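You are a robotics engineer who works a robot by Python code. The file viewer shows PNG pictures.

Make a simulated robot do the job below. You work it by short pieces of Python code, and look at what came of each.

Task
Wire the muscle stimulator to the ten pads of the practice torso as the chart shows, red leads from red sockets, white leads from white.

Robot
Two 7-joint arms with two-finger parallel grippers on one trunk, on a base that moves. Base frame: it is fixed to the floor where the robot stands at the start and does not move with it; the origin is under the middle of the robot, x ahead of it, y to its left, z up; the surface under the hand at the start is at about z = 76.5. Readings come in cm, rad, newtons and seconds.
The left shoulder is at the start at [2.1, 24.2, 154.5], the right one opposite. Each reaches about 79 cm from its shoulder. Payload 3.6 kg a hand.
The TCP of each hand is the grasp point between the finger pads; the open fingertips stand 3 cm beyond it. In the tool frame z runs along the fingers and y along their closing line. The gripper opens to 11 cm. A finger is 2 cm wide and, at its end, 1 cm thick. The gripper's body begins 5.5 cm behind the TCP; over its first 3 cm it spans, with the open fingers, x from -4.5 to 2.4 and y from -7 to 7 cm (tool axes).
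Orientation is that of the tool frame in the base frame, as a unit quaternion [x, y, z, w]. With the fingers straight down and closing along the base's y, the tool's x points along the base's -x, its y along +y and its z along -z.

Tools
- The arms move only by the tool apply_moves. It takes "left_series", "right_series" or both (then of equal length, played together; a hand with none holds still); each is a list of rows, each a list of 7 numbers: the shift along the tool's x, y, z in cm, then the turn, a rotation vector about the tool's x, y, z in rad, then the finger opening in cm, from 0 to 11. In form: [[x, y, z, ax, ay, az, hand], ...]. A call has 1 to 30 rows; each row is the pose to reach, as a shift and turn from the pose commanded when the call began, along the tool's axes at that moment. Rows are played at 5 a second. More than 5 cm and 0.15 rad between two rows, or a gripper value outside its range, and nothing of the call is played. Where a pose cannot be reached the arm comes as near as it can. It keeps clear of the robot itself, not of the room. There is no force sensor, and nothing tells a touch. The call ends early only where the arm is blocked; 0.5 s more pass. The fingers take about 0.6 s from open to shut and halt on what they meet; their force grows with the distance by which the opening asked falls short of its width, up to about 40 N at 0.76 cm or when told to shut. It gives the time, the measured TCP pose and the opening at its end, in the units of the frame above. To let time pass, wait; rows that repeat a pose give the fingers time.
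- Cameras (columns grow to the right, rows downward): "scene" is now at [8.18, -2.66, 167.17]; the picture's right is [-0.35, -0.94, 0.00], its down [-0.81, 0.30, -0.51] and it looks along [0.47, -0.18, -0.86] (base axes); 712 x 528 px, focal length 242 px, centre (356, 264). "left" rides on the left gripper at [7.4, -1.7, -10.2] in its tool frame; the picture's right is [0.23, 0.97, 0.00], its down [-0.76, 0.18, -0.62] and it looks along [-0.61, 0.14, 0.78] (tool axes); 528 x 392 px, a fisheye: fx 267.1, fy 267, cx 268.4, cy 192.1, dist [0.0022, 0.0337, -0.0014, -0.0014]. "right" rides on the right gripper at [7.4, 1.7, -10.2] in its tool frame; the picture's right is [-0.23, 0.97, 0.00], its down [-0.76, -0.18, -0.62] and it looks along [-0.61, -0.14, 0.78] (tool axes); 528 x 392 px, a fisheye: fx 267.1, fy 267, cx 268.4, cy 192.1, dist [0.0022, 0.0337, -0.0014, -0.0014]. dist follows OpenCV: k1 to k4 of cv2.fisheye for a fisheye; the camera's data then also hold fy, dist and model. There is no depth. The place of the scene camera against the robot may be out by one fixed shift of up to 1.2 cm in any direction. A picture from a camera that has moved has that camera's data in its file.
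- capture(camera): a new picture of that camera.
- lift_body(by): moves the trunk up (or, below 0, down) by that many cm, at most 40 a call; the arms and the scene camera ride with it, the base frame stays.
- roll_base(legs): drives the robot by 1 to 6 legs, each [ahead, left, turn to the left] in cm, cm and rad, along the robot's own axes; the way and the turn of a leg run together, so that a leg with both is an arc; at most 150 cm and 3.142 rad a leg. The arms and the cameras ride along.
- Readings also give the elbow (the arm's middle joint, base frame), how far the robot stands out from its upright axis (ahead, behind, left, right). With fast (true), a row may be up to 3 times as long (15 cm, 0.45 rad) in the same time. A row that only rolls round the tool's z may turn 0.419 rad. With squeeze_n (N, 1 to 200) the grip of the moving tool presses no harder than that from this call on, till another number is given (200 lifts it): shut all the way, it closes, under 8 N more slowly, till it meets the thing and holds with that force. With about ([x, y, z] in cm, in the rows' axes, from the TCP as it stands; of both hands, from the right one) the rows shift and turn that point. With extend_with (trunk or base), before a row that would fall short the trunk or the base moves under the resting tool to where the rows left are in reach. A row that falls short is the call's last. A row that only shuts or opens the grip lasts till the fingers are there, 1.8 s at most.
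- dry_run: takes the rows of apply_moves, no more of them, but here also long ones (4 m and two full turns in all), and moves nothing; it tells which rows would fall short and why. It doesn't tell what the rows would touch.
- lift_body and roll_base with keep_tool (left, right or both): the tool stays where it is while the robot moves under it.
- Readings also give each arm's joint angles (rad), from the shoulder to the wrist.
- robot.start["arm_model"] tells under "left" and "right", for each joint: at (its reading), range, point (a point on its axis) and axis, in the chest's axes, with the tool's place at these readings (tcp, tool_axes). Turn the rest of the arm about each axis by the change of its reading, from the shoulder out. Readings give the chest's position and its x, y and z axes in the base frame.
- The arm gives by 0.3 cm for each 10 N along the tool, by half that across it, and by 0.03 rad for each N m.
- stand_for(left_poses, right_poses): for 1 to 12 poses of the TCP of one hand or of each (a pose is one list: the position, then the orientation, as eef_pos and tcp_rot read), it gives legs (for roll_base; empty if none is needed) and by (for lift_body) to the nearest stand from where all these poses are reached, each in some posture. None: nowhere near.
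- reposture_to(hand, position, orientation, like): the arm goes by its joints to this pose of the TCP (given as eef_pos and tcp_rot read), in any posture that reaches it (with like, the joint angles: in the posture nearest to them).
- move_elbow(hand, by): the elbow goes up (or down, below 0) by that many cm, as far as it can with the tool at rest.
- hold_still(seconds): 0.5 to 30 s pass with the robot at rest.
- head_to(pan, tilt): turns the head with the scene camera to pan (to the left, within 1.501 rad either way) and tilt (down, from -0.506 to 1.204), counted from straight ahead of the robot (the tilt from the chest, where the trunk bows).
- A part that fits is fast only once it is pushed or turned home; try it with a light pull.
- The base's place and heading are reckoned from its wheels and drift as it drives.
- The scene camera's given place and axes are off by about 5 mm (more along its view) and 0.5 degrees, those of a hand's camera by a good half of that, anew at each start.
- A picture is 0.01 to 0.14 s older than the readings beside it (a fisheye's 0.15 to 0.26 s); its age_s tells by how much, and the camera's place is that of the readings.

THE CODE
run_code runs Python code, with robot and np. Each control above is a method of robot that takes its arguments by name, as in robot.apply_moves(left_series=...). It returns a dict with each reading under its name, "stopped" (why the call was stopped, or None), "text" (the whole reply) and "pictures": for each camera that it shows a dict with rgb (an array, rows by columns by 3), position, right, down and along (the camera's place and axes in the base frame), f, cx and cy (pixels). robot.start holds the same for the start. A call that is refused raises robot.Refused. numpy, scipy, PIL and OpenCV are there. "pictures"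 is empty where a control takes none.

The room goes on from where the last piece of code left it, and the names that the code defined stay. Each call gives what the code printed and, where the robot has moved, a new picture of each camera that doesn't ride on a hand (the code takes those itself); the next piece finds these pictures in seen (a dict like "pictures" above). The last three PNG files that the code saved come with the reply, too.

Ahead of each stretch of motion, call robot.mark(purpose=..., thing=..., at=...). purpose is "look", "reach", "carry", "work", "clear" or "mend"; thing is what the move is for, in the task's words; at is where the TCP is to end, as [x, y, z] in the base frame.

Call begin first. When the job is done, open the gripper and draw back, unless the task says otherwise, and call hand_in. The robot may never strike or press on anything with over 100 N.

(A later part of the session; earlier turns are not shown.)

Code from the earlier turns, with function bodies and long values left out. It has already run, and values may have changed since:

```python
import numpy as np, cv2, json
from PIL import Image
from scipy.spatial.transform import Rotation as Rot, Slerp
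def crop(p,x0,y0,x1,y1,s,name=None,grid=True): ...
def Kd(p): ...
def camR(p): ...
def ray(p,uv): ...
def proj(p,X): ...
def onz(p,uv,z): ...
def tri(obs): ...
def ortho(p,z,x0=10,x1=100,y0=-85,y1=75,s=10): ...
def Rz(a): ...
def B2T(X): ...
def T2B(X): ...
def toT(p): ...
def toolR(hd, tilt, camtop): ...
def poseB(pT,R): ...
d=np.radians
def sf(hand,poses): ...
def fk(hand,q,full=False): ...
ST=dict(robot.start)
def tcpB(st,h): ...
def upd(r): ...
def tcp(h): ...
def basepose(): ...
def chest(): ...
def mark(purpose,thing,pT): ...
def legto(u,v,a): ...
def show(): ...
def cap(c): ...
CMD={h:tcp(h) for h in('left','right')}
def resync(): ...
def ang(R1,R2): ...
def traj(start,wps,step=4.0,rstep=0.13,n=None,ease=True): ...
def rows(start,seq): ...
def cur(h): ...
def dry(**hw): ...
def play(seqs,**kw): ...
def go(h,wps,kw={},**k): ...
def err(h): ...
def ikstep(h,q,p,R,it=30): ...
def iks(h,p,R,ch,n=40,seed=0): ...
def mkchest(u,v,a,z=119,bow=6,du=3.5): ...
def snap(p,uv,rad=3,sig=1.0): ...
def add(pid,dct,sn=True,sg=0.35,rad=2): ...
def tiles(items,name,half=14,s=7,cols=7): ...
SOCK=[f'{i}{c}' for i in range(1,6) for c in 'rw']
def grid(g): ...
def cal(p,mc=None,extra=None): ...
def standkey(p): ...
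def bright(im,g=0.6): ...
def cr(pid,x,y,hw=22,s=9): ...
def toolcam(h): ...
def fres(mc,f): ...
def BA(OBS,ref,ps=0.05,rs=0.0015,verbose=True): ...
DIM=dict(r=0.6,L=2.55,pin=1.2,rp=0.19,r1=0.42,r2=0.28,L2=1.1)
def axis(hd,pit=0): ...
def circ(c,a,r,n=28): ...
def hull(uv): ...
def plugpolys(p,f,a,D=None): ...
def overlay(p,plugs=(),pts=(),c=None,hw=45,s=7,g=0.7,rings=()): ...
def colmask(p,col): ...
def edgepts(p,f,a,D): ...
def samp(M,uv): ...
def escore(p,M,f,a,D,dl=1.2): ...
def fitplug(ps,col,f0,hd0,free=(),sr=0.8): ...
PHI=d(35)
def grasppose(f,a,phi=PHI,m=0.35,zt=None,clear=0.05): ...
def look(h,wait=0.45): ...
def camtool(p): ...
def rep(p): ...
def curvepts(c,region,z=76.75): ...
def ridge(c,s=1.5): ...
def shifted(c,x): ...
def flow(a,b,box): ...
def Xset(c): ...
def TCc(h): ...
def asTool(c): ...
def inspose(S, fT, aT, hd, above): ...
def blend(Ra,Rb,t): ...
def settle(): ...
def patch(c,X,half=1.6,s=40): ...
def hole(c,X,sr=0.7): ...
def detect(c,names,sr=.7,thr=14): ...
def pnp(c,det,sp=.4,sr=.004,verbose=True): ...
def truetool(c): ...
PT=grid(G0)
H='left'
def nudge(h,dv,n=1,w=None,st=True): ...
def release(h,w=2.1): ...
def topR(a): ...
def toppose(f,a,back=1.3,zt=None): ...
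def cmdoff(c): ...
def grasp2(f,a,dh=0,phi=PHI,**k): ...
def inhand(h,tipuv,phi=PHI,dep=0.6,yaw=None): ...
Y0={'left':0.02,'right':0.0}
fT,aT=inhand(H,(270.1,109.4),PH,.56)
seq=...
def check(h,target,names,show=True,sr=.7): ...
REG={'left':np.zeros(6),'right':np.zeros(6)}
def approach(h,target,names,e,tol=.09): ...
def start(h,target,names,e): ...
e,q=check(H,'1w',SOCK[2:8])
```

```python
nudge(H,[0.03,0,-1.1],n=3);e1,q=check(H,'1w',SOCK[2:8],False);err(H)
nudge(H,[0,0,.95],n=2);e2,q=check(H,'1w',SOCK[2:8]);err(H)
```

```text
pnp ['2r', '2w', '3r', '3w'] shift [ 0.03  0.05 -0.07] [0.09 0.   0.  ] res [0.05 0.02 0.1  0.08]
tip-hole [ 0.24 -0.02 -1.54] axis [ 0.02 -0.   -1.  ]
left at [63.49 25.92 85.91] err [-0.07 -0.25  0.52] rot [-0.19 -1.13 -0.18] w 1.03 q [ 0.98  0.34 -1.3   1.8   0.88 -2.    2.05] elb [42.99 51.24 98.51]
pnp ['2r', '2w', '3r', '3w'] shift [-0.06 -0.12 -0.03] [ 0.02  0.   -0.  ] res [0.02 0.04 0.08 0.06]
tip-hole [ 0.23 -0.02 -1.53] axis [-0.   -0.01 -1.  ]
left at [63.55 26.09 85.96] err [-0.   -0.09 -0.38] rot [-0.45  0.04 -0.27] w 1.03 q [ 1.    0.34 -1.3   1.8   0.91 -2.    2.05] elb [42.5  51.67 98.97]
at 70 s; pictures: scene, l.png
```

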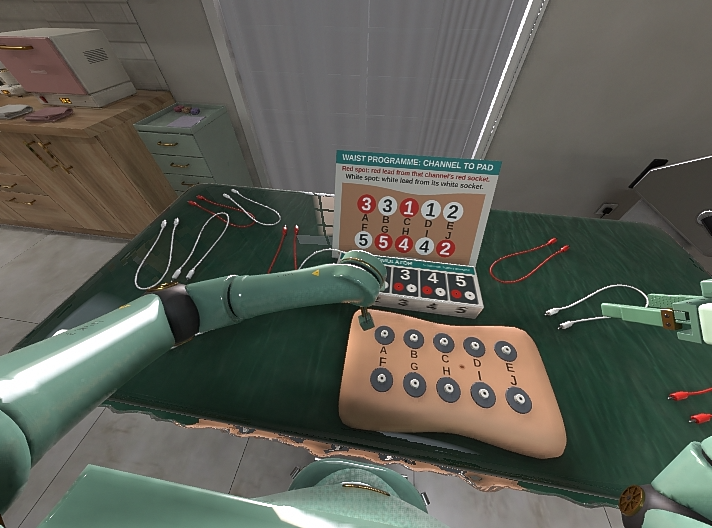

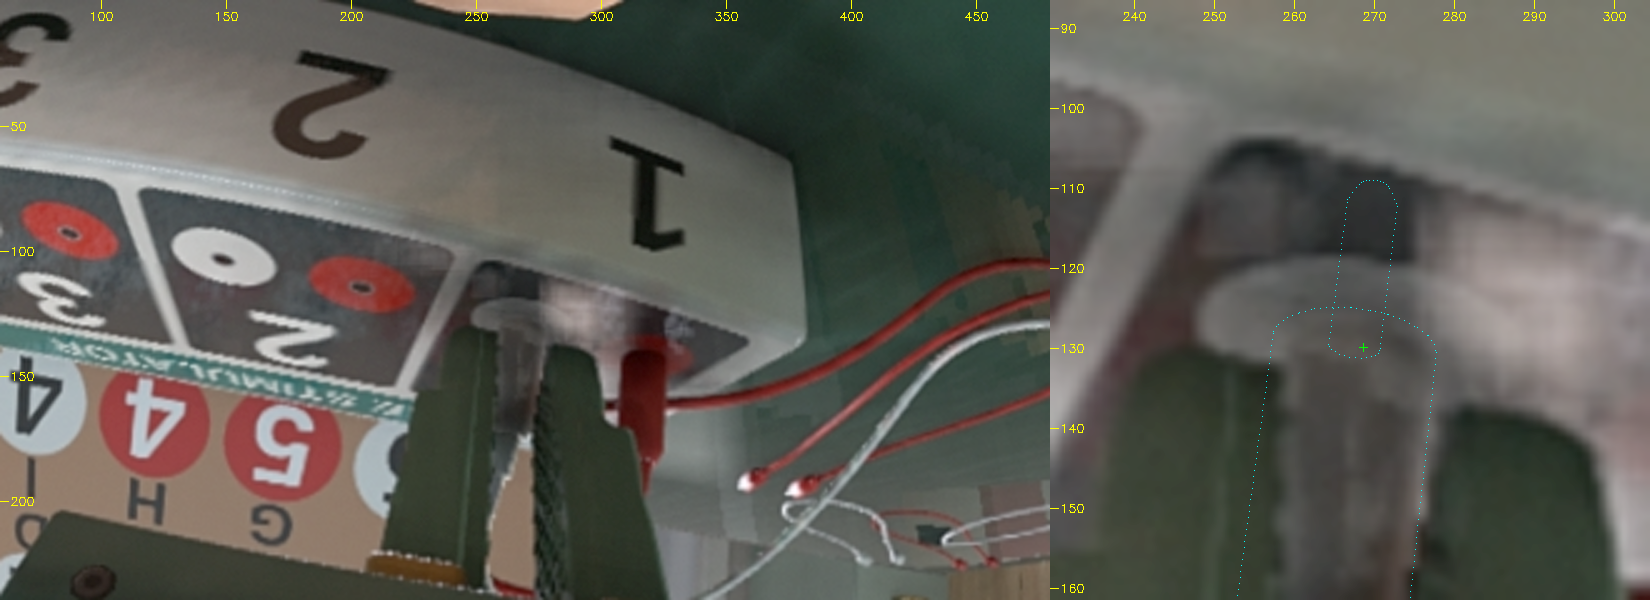

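```python
DONE={'1r':'R1','1w':'W4'}
def rollz(R,a): return R@Rz(a)
mark('clear','white plug in socket 1 white',CMD[H][0]+[-3,0,6])
nudge(H,[0,0,-.2],w=2.0,st=False)
p0,R0=CMD[H]
f0=np.array([88.2,49.6,77.1]);gp,gR=grasppose(f0,axis(d(8)),zt=76.5)
hov=gp+[-2,0,7]
def rollpath(R0,R1,sign,ts):
    # swing z the short way, roll about z in the given sense
    z0,z1=R0[:,2],R1[:,2];ax=np.cross(z0,z1);an=np.arctan2(np.linalg.norm(ax),z0@z1);ax=ax/max(np.linalg.norm(ax),1e-9)
    S=Rot.from_rotvec(ax*an).as_matrix();M=(S@R0).T@R1;ro=np.arctan2(M[1,0],M[0,0])
    if sign and np.sign(ro)!=sign: ro+=sign*2*np.pi
    return [Rot.from_rotvec(ax*an*t).as_matrix()@R0@Rz(ro*t) for t in ts],ro
Rs,ro=rollpath(R0,gR,1,[.08,.35,.7]);print(ro)
seq=traj(cur(H),[(p0+[-1.8,-.2,3.2],R0,2.0),(p0+[-3,1,10],Rs[0],2.4),(np.array([65,37,99.]),Rs[1],2.8),(np.array([76,47,94.]),Rs[2],3),(hov,gR,3)],step=3.5,rstep=.14)
print(len(seq),dry(left=seq[:30]))
```

```text
3.1162397180906356
26 every row is in reach
at 71 s; pictures: scene
```

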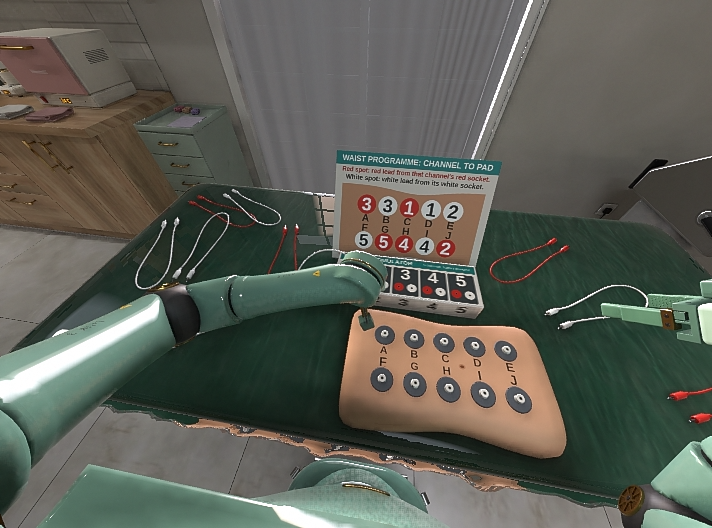

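```python
mark('reach','plug of the second red lead',gp)
play({H:seq});settle();err(H)
c=look(H,0);s=look('scene',0)
Image.fromarray(bright(crop(c,0,0,528,260,2.5),.8)).save('l.png')
Image.fromarray(bright(crop(s,100,170,450,400,4),.8)).save('s.png')
```

```text
left at [83.03 49.19 86.15] err [0.14 0.05 0.09] rot [ 0.   -0.41 -0.05] w 2.94 q [ 1.35  0.65 -1.65  1.22  0.52 -0.82 -1.47] elb [ 44.68  60.18 108.26]
at 77 s; pictures: scene, l.png, s.png
```

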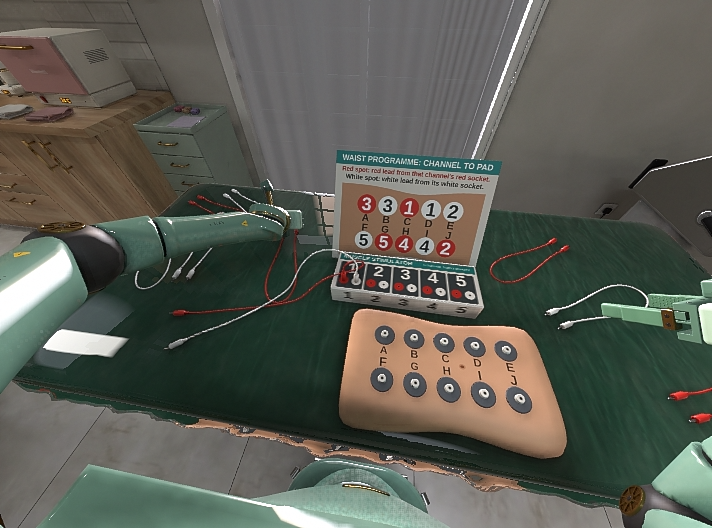

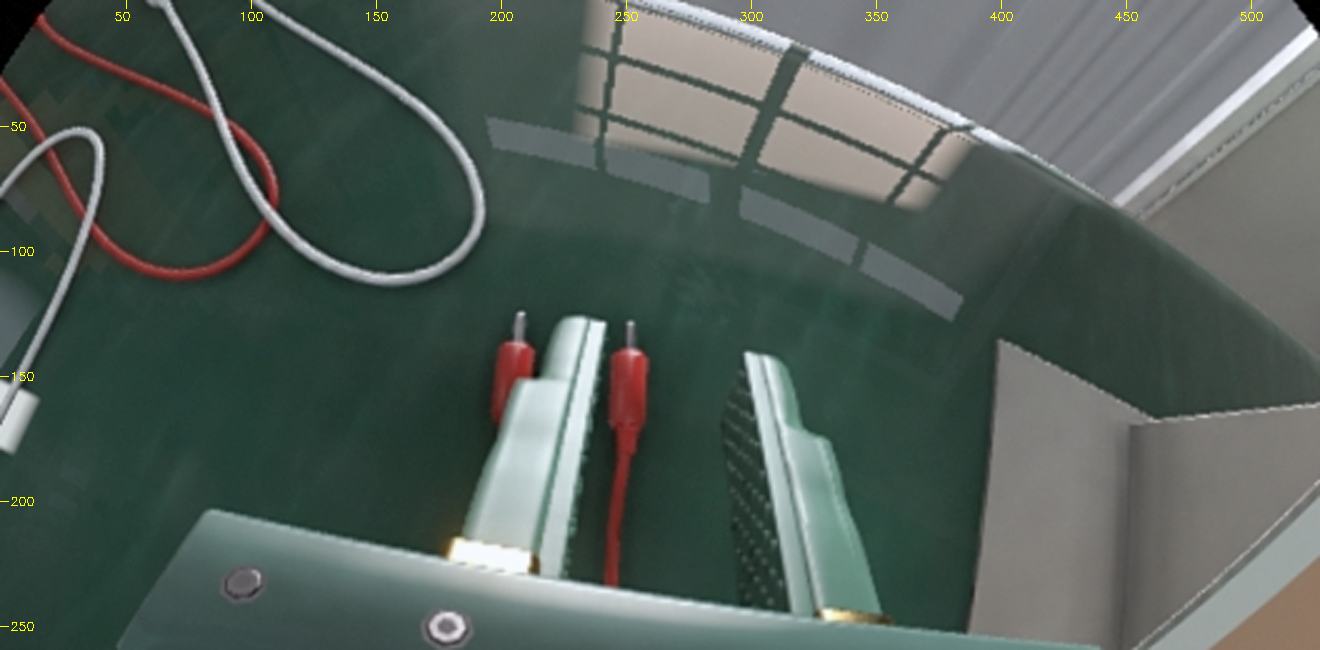

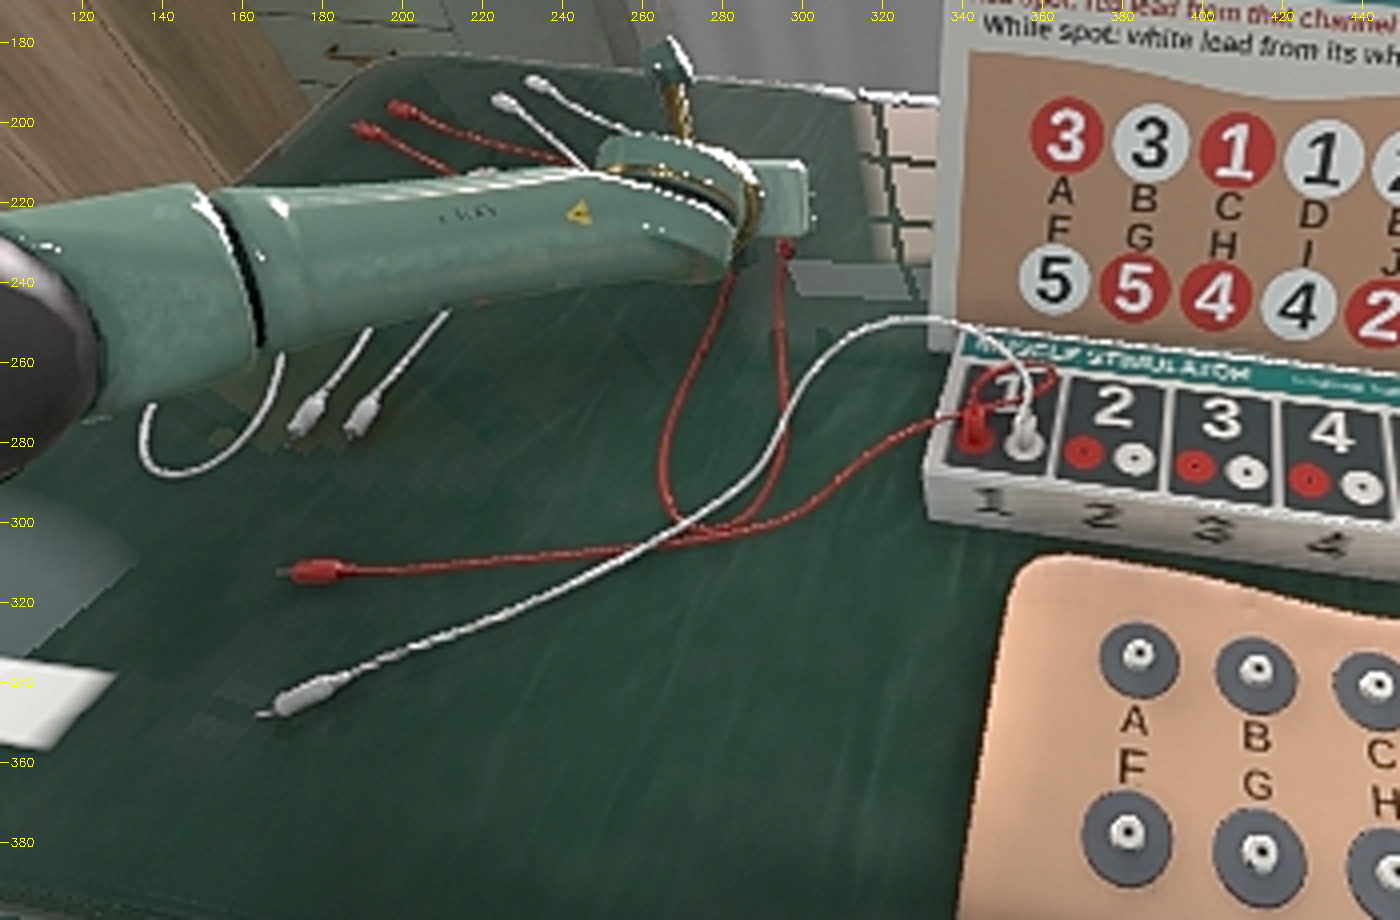

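```python
ZT=76.33;ZP=76.97;DIM.update(r=0.61,L=2.45)
def grab(h,c,f,a,dh=0,phi=PHI,w=2.8,dz=0,m=.3):
    gp,gR=grasp2(f,a,dh,phi,zt=ZT+dz,clear=0,m=m)
    t,R=truetool(c);off=CMD[h][0]-t;gR2=CMD[h][1]@R.T@gR;p=gp+off
    e0=tcp(h)[0]-CMD[h][0]
    hz=CMD[h][0][2]-p[2]
    wp=[(p+[0,0,1.6]-gR[:,2]*[1,1,0]*.3,gR2,w)] if hz>3 else []
    play({h:traj(cur(h),wp+[(p,gR2,w)],step=2.2)})
    play({h:[(p,gR2,0)]});print('dz',tcp(h)[0]-p-e0,'w',ST[h+'_width'])
    cg=look(h,0);t,R=truetool(cg);print('corner',t+R@[-1,0,2.94])
    return cg
def autohand(cg,col,phi,dep=.75,tip=None):
    h=cg['cam'];tc=asTool(cg);M=colmask(tc,col) if col=='r' else cg['rgb'].min(-1).astype(np.float32)/100
    if tip is None:
        best=None;x0=proj(tc,[0.35,0,3.8])[0][0]
        for ty in np.arange(100,130,.25):
            for tx in np.arange(-4,4.1,.25):
                uv=(proj(tc,[1.17,Y0[h],4.95])[0][0]+tx+(117.6-ty)*(.13 if h=='left' else -.13),ty)
                f,a=inhand(h,uv,phi,dep);u0,n,W=edgepts(tc,f,a,DIM)
                sel=np.r_[np.arange(24,30),[10,11,22,23]];far=(np.arange(12,22) if (u0[15,0]>u0[3,0])==(h=='left') else np.arange(0,10))[4:]
                sel=np.r_[sel,sel[:6],far]
                sc=(samp(M,u0[sel]-1.1*n[sel])-samp(M,u0[sel]+1.1*n[sel])).mean()
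                if best is None or sc>best[0]:best=(sc,uv)
        tip=best[1]
    f,a=inhand(h,tip,phi,dep);print('tip px',np.round(tip,1),'f',f,'a',a)
    Image.fromarray(overlay(tc,[(f,a)],c=(proj(tc,f)[0][0],143),hw=45,s=7)).save('r.png')
    return f,a
f,a=fitplug([c],'r',onz(c,(251.5,140),ZP)[0],d(8),sr=.5);fitplug([c],'r',f,d(8),sr=.2,free=('z',))
cg=grab(H,c,f,a)
fT,aT=autohand(cg,'r',PHI)
```

```text
plug [89.4  50.35 76.97] hd 15.3 pit 0.0 score 0.68 {}
plug [89.04 50.32 77.64] hd 14.6 pit 0.0 score 0.68 {}
dz [-0.01 -0.1   0.16] w 1.02
corner [87.91 50.01 76.6 ]
tip px [271. 117.] f [0.44 0.02 3.65] a [ 0.57 -0.    0.82]
at 79 s; pictures: scene, r.png
```

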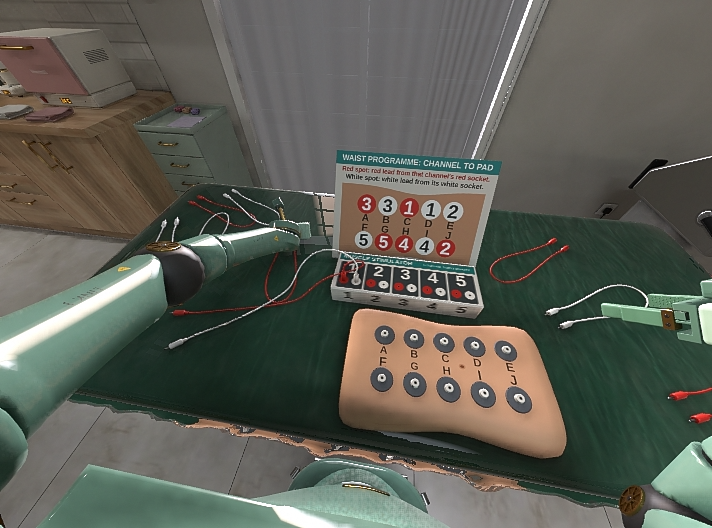

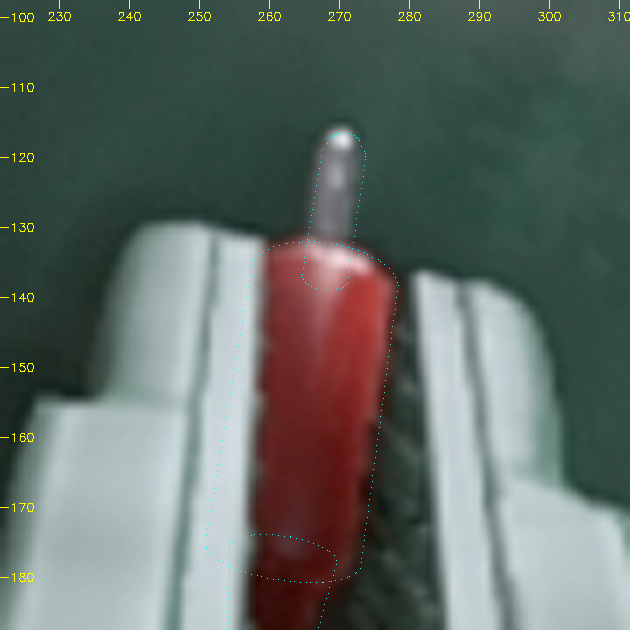

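```python
fT,aT=autohand(cg,'r',PHI,dep=.78,tip=(270.6,116.7))
ip,iR=inspose(PT['2r'],fT,aT,d(12),2.2);p0,R0=CMD[H]
Rs,ro=rollpath(R0,iR,-1,[.1,.45,.85]);print(ro)
mark('carry','red lead to socket 2 red',ip)
seq=traj(cur(H),[(p0+[0,0,5],R0,0),(p0+[1,-1,19],Rs[0],0),(np.array([79,41,104.]),Rs[1],0),(np.array([70,27,101.]),Rs[2],0),(ip+[2.5,0,4.5],iR,0),(ip,iR,0)],step=4,rstep=.14)
print(len(seq),dry(left=seq[:30]))
```

```text
tip px [270.6 116.7] f [0.46 0.   3.63] a [ 0.57 -0.01  0.82]
-3.09418112095365
28 every row is in reach
at 79 s; pictures: scene, r.png
```

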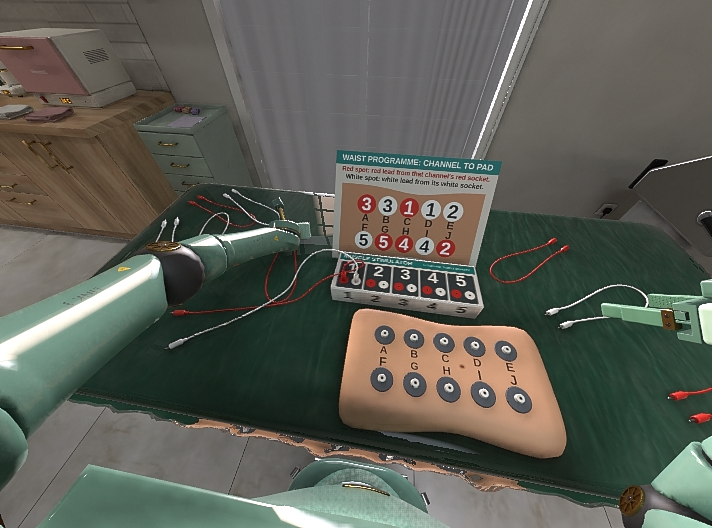

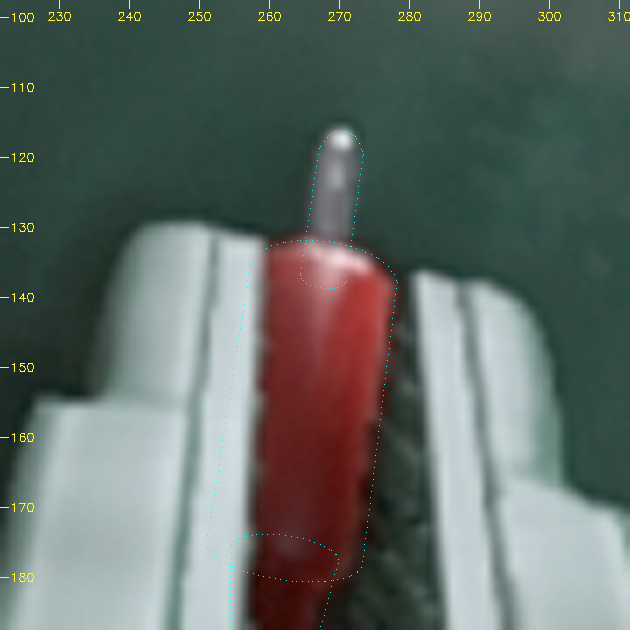

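```python
play({H:seq});settle();err(H)
e,q=check(H,'2r',SOCK[2:9])
```

```text
left at [63.87 22.09 89.06] err [ 0.03 -0.12 -0.17] rot [ 0.14  0.07 -0.21] w 1.02 q [ 1.12  0.21 -1.32  1.72  1.13 -2.16  2.23] elb [ 45.5   47.5  101.19]
pnp ['2r', '2w', '3r', '3w', '4r', '4w'] shift [0.06 0.2  0.12] [ 0.13 -0.01  0.07] res [0.06 0.02 0.12 0.07 0.05 0.1 ]
tip-hole [ 0.2  -0.03  2.01] axis [-0.  0. -1.]
at 86 s; pictures: scene, l.png
```

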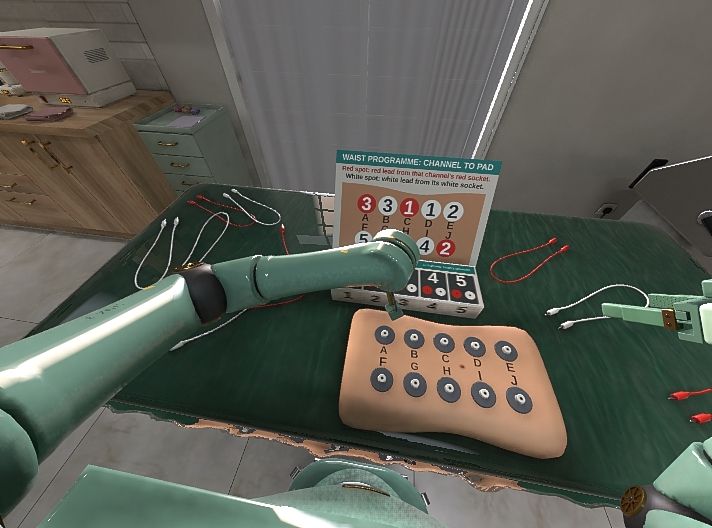

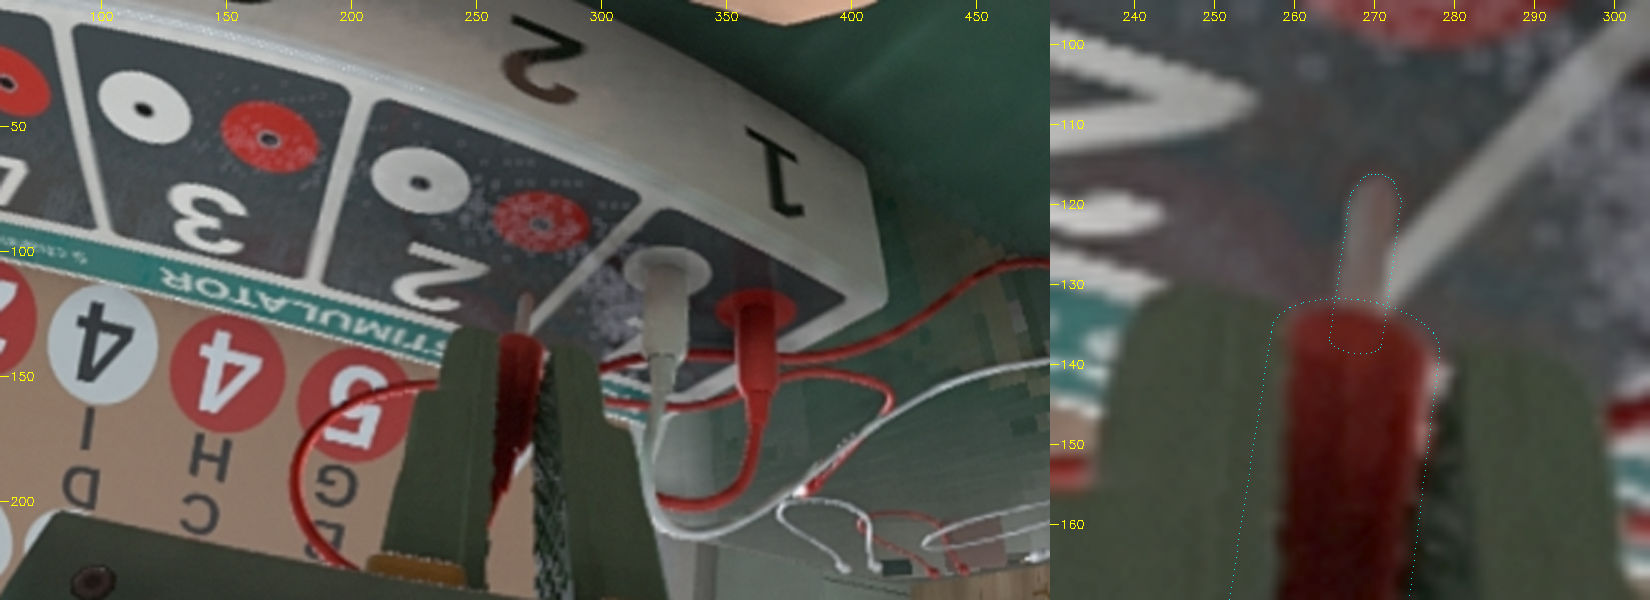

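```python
def seat(h,target,names,e,free):
    # free = CMD - e measured in free air (command at which the tip would sit at the mouth)
    p0,R0=CMD[h];hv=R0[:,2]*[1,1,0];hv/=np.linalg.norm(hv)
    home=-(1.42+0.55*(e@hv))
    tgt=free+np.array([e[0]*.8,e[1]*.8,home-.6])
    nudge(h,tgt-p0,n=3);e1,q=check(h,target,names,False)
    print('pressed: depth',round(e1[2],2),'expected',round(-(1.42+.55*(e1@hv)),2),'give',round(e1[2]-(CMD[h][0]-free)[2],2))
    if e1[2]>-(1.42+.55*(e1@hv))+.14: print('NOT HOME');check(h,target,names);return False
    nudge(h,[0,0,(free[2]+e1[2]+.28)-CMD[h][0][2]],n=2);e2,q=check(h,target,names)
    print('pulled: depth',round(e2[2],2),'give',round(e2[2]-(CMD[h][0]-free)[2],2))
    return e2[2]<e1[2]+.09
def insert(h,target,names,e,what):
    global FREE,q
    e,q=approach(h,target,names,e);FREE=CMD[h][0]-e
    mark('work','press '+what,CMD[h][0]+[0,0,-1.8])
    e,q=start(h,target,names,e)
    if e[2]>-.36 or np.hypot(*e[:2])>.3: print('NOT IN');return e,False
    ok=seat(h,target,names,e,FREE);print('HOLDS' if ok else 'CHECK');return e,ok
e,ok=insert(H,'2r',SOCK[3:9],e,'red plug into socket 2 red')
```

```text
pnp ['2w', '3r', '3w', '4r', '4w'] shift [ 0.   -0.1  -0.07] [0.07 0.   0.01] res [0.06 0.07 0.06 0.04 0.05]
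tip-hole [0.   0.08 0.3 ] axis [-0.  0. -1.]
pnp ['2w', '3r', '3w', '4r'] shift [-0.03 -0.02  0.01] [ 0.1  -0.   -0.04] res [0.05 0.11 0.04 0.1 ]
tip-hole [-0.16 -0.05 -0.61] axis [-0.  0. -1.]
pnp ['2w', '3r', '3w', '4r'] shift [ 0.07 -0.   -0.04] [ 0.17 -0.   -0.06] res [0.03 0.12 0.01 0.1 ]
tip-hole [-0.15 -0.04 -1.37] axis [ 0.01  0.01 -1.  ]
pressed: depth -1.37 expected -1.33 give 0.56
pnp ['2w', '3r', '3w', '4r'] shift [-0.08 -0.01 -0.03] [ 0.04  0.01 -0.  ] res [0.06 0.08 0.03 0.06]
tip-hole [-0.16 -0.04 -1.3 ] axis [-0.  0. -1.]
pulled: depth -1.3 give -0.22
HOLDS
at 95 s; pictures: scene, l.png
```

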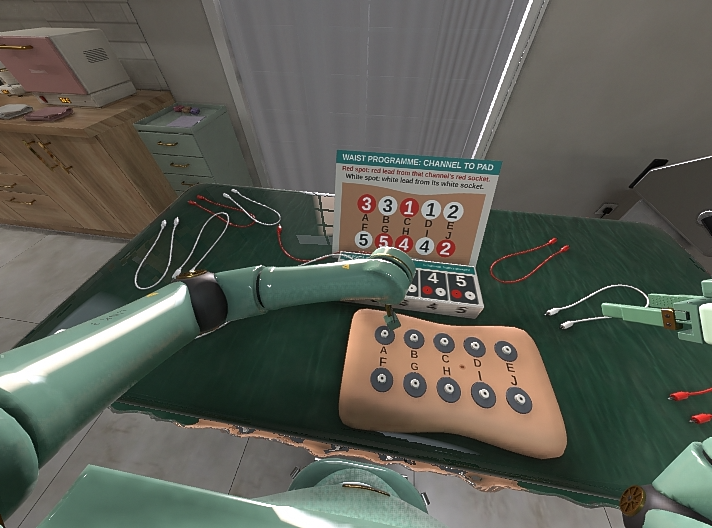

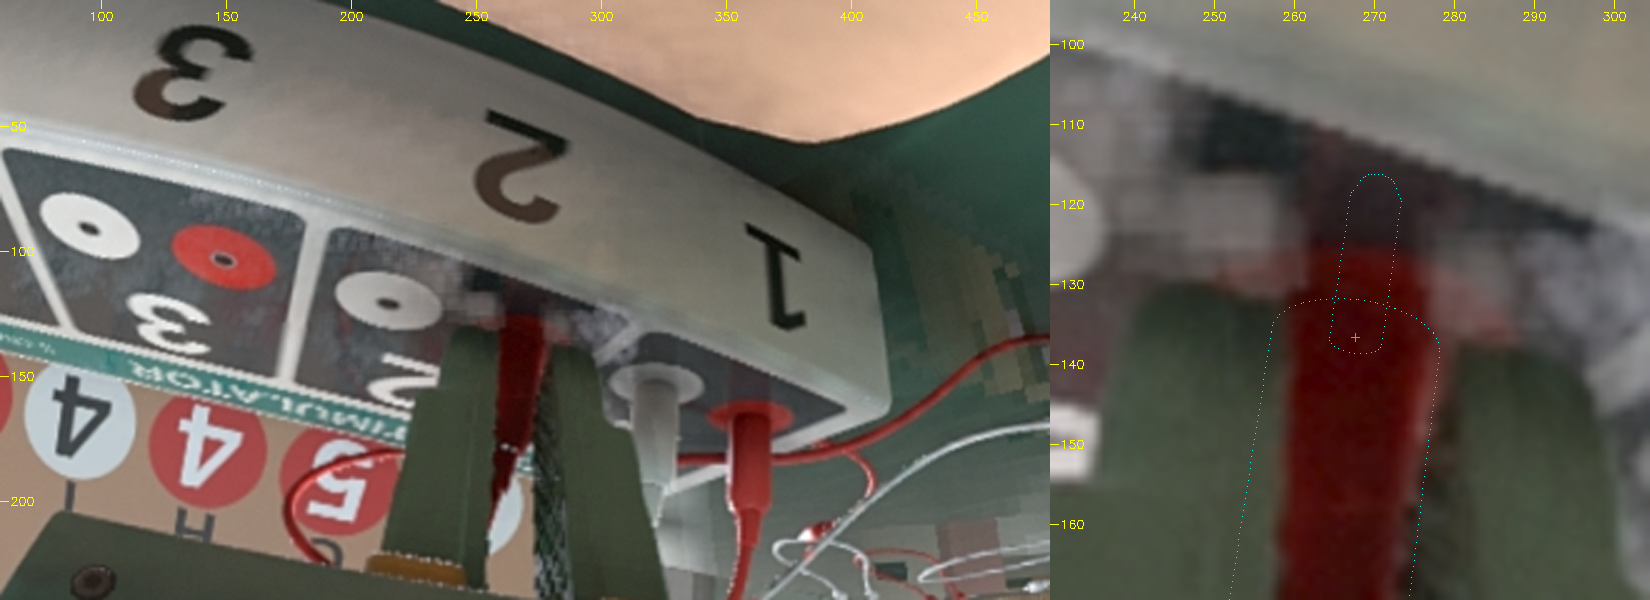

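```python
DONE['2r']='R3'
def toppose(f,a,back=1.3,tilt=0,clear=.15):
    hd=np.arctan2(a[1],a[0]);R=toolR(hd,-tilt,True)
    c0=f-axis(hd)*back;c0[2]=ZT+clear+abs(np.sin(tilt))
    return c0-R@[0,0,2.95],R
def letgo(h,what):
    mark('clear',what,CMD[h][0]+[-2,0,4]);nudge(h,[0,0,-.25],w=2.0,st=False)
    p0,R0=CMD[h];hv=R0[:,2]*[1,1,0];hv/=np.linalg.norm(hv)
    return p0,R0,[(p0-hv*1.8+[0,0,3.2],R0,2.0)],hv
print(onz(s,[(174.5,275.5),(188.5,275.5)],ZP))
p0,R0,wp,hv=letgo(H,'red plug in socket 2 red')
f0=np.array([63.3,74,ZP]);tp,tR=toppose(f0,axis(d(-172)),tilt=d(12))
seq=traj(cur(H),wp+[(p0-hv*4+[0,2,11],blend(R0,tR,.15),2.4),(np.array([61,50,96.]),blend(R0,tR,.7),3),(tp+[1,0,7],tR,3)],step=4,rstep=.12)
print(len(seq),dry(left=seq+[(tp+[0,0,3],tR,3),(tp,tR,3)]))
```

```text
[[63.73 78.62 76.97]
 [64.32 74.65 76.97]]
18 every row is in reach
at 96 s; pictures: scene
```

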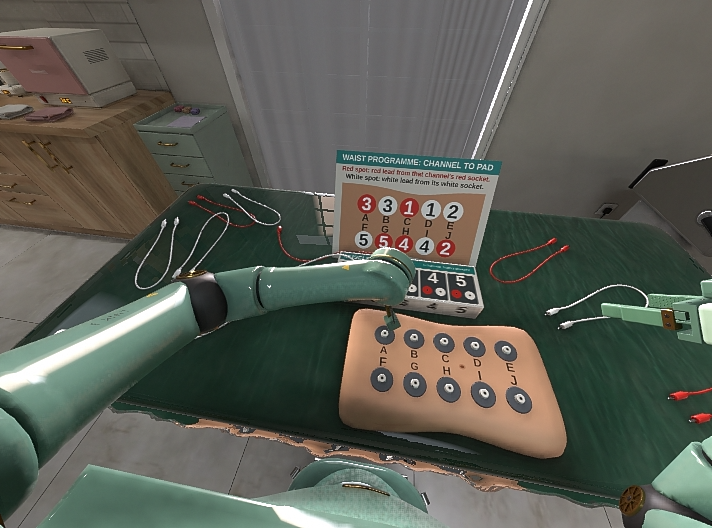

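```python
mark('reach','plug of the second white lead',tp)
play({H:seq});settle();err(H)
c=look(H,0);s=look('scene',0)
f,a=fitplug([c],'w',np.array([64.0,74.5,ZP]),d(-172),sr=1.2)
Image.fromarray(np.hstack([bright(crop(c,60,0,480,240,2.5),.8),overlay(c,[(f,a)],hw=50,s=6)])).save('l.png')
Image.fromarray(bright(crop(s,200,200,450,350,5),.8)).save('s.png')
```

```text
left at [65.12 74.37 86.46] err [ 0.14  0.28 -0.11] rot [ 0.36 -0.16 -0.1 ] w 2.97 q [ 0.86  1.06 -0.66  1.2   1.62 -1.58  0.58] elb [ 32.55  70.1  107.19]
plug [63.84 74.01 76.97] hd -172.9 pit 0.0 score 0.75 {}
at 100 s; pictures: scene, l.png, s.png
```

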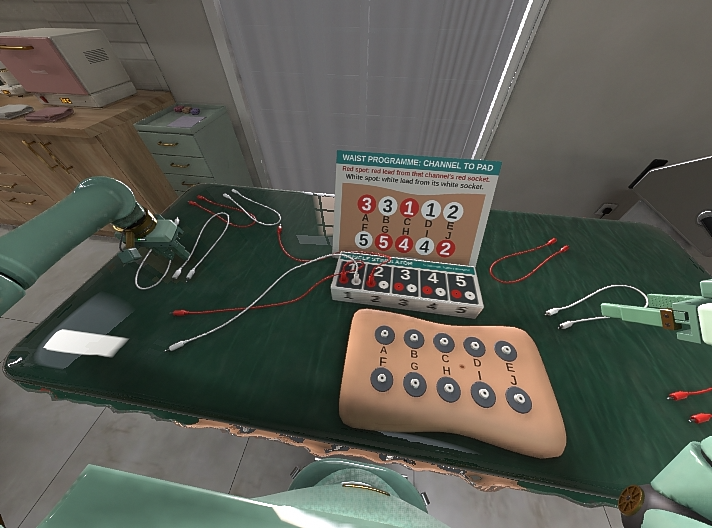

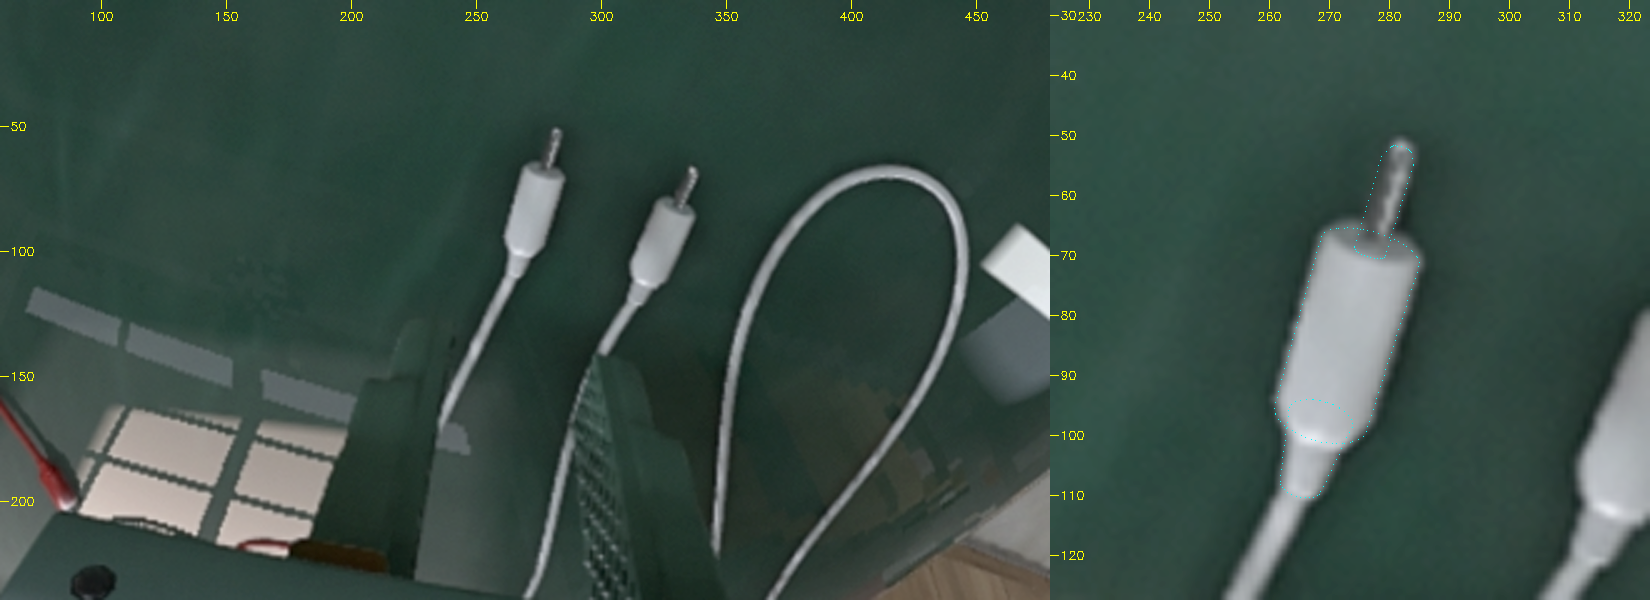

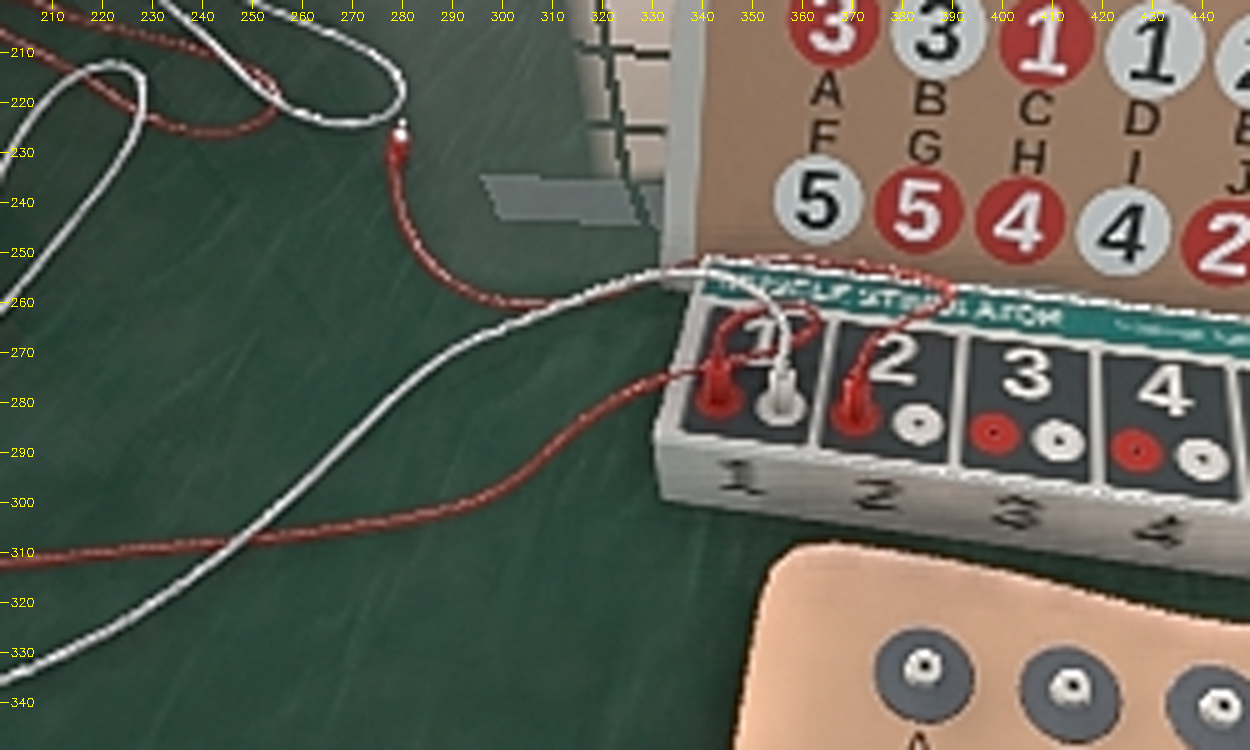

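```python
def relay(h,c,f,a,tilt,f1,hd1,tilt1=0,via=None,lift=1.5,sign=0):
    tp,tR=toppose(f,a,tilt=tilt);t,R=truetool(c);off=CMD[h][0]-t
    play({h:traj(cur(h),[(tp+off+[0,0,2],tR,2.7),(tp+off,tR,2.7)],step=2.4)})
    play({h:[(tp+off,tR,0)]});print('w',ST[h+'_width'])
    p1,R1=toppose(np.array(f1),axis(hd1),tilt=tilt,clear=.25)
    mark('carry','plug turned round on the table',p1)
    p0=tp+off;p1=p1+off;Rs,ro=rollpath(tR,R1,0,[.15,.85])
    dh=(hd1-np.arctan2(a[1],a[0])+np.pi)%(2*np.pi)-np.pi
    seq=traj(cur(h),[(p0*.9+p1*.1+[0,0,lift],Rz(dh*.12)@tR,0),(p0*.1+p1*.9+[0,0,lift],Rz(dh*.9)@tR,0),(p1,R1,0)],step=3,rstep=.14)
    play({h:seq});err(h)
    return off
def tiltover(h,f1,hd1,off,phi=PHI,w=2.2,up=.9):
    gp,gR=grasppose(np.array(f1),axis(hd1),phi,zt=ZT,clear=0,m=.3);gp=gp+off
    p0,R0=CMD[h];play({h:[(p0,R0,w)]});k=np.array([0,0,2.95])
    A=p0+R0@k;B=gp+gR@k+[0,0,up];wp=[]
    for t in (.15,.4,.7,1):
        Rm=blend(R0,gR,t);wp.append((A*(1-t)+B*t+[0,0,.6*np.sin(np.pi*t)]-Rm@k,Rm,w+.5*t))
    mark('reach','same plug, slanted grip',gp)
    play({h:traj(cur(h),wp,rstep=.14)});settle();err(h)
    return look(h,0)
f1=[61.0,71.5,ZP];hd1=d(100)
off=relay(H,c,f,a,d(12),f1,hd1)
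c=tiltover(H,f1,hd1,off)
f,a=fitplug([c],'w',np.array(f1),hd1,sr=.8)
Image.fromarray(np.hstack([bright(crop(c,60,0,480,240,2.5),.8),overlay(c,[(f,a)],hw=50,s=6)])).save('l.png')
```

```text
w 1.04
left at [60.84 70.7  79.59] err [-0.16 -0.08 -0.02] rot [ 0.01 -0.3   0.11] w 1.03 q [ 0.74  0.97 -0.59  1.06  1.82 -1.68 -1.04] elb [ 32.28  68.46 103.99]
left at [61.59 68.16 79.56] err [ 0.13 -0.06 -0.11] rot [ 0.25 -0.28  0.08] w 2.74 q [ 0.9   0.67 -1.07  1.16  1.1  -2.33 -0.11] elb [ 38.48  61.11 100.56]
plug [60.96 70.99 76.97] hd 124.0 pit 0.0 score 0.26 {}
at 109 s; pictures: scene, l.png
```

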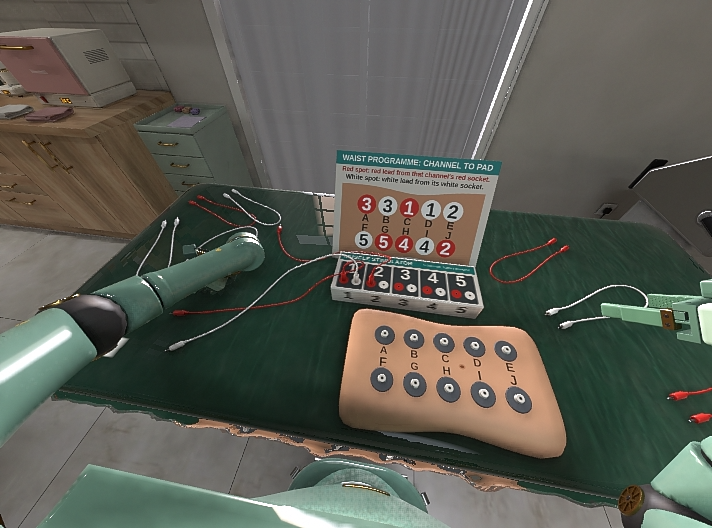

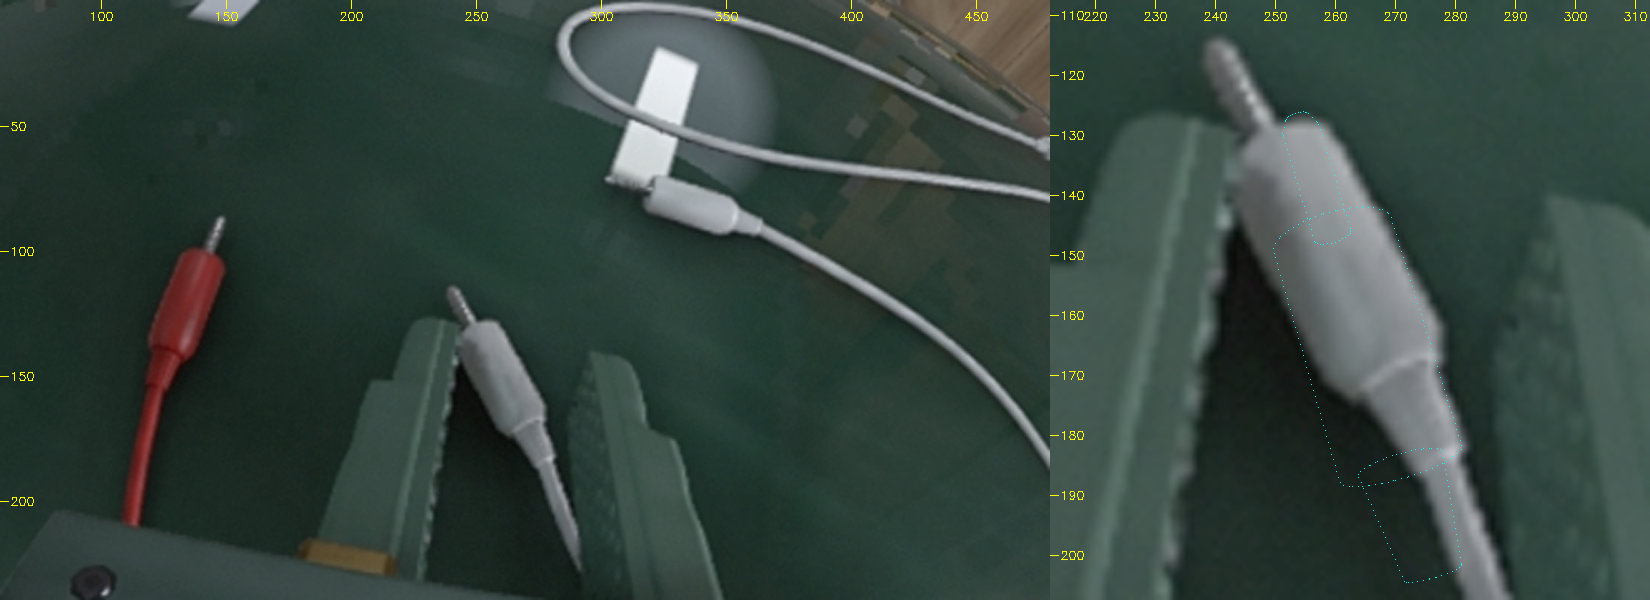

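```python
f,a=fitplug([c],'w',onz(c,(250,133),ZP)[0],d(137),sr=.4)
Image.fromarray(overlay(c,[(f,a)],hw=45,s=6)).save('l.png')
for dh in (0,-10,-18):
    gp,gR=grasp2(f,a,d(dh),PHI,zt=ZT,clear=0)
    print(dh,dry(left=traj(cur(H),[(gp,gR,2.8)],rstep=.08))[:200])
```

```text
plug [60.13 71.59 76.97] hd 136.6 pit 0.0 score 0.42 {}
0 left hand would fall short: row 8, 9, 10 (row 8: the arm is stretched; short by 0.4 cm and 0.105 rad; the last pose is in reach with the trunk moved by -10.0 cm; with extend_with the robot looks for a
-10 every row is in reach
-18 every row is in reach
at 109 s; pictures: scene, l.png
```

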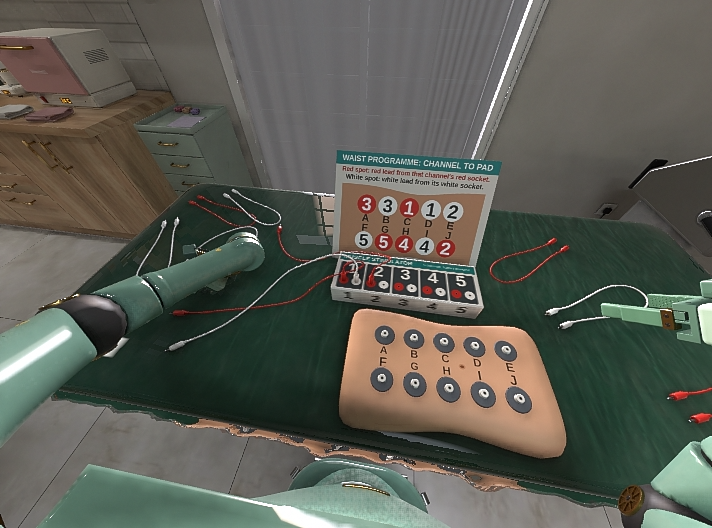

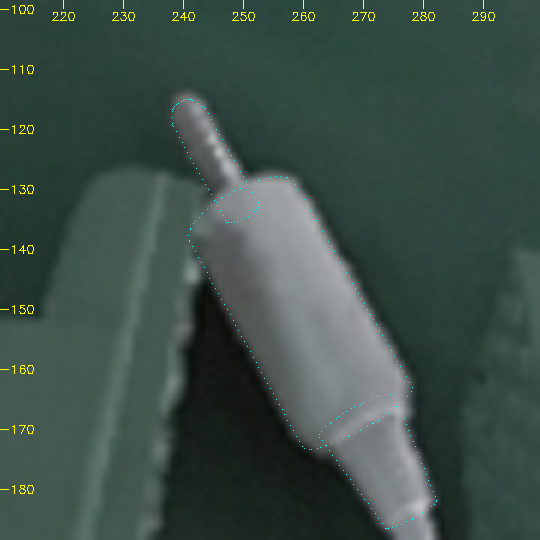

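```python
cg=grab(H,c,f,a,dh=d(-14),m=.2)
fT,aT=autohand(cg,'w',PHI,dep=.7)
```

```text
dz [-0.11 -0.09  0.31] w 1.06
corner [60.95 70.61 76.56]
tip px [269.3 116.5] f [ 0.43 -0.04  3.72] a [ 0.57 -0.03  0.82]
at 111 s; pictures: scene, r.png
```

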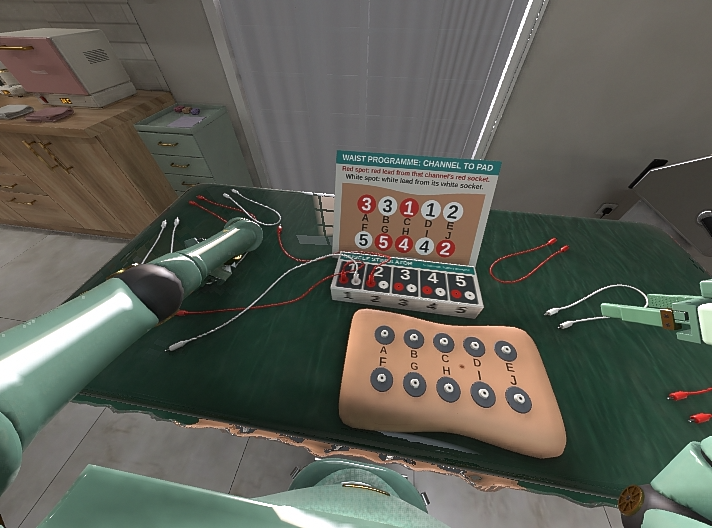

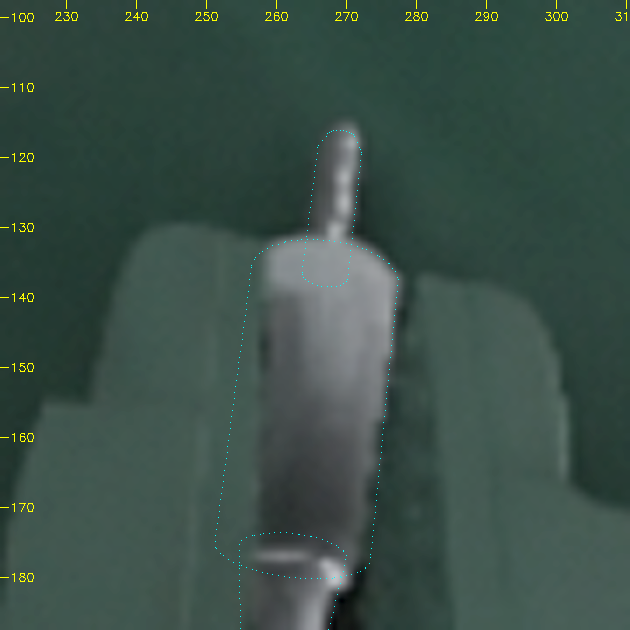

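```python
ZT=76.42;ZP=77.03
fT,aT=inhand(H,(269.6,116.2),PHI,.7)
ip,iR=inspose(PT['2w'],fT,aT,d(5),2.2);p0,R0=CMD[H]
mark('carry','white lead to socket 2 white',ip)
seq=traj(cur(H),[(p0+[0,-1,5],R0,0),(np.array([65,56,94.]),blend(R0,iR,.35),0),(np.array([70,36,100.]),blend(R0,iR,.8),0),(ip+[4,1,8],iR,0),(ip,iR,0)],step=3.8,rstep=.13)
txt=dry(left=seq);print(len(seq),txt)
if 'every' in txt:
    play({H:seq});settle();err(H)
    e,q=check(H,'2w',SOCK[3:10])
```

```text
21 every row is in reach
left at [63.99 18.89 89.16] err [ 0.29 -0.29 -0.14] rot [-0.07  0.06 -0.23] w 1.05 q [ 1.35  0.17 -1.59  1.66  1.21 -1.91  2.22] elb [ 48.58  46.1  106.96]
pnp ['2w', '3r', '3w', '4r', '4w', '5r'] shift [0.13 0.02 0.06] [ 0.1  -0.01 -0.  ] res [0.05 0.1  0.06 0.01 0.02 0.06]
tip-hole [ 0.38 -0.23  2.  ] axis [-0.  0. -1.]
at 116 s; pictures: scene, l.png
```

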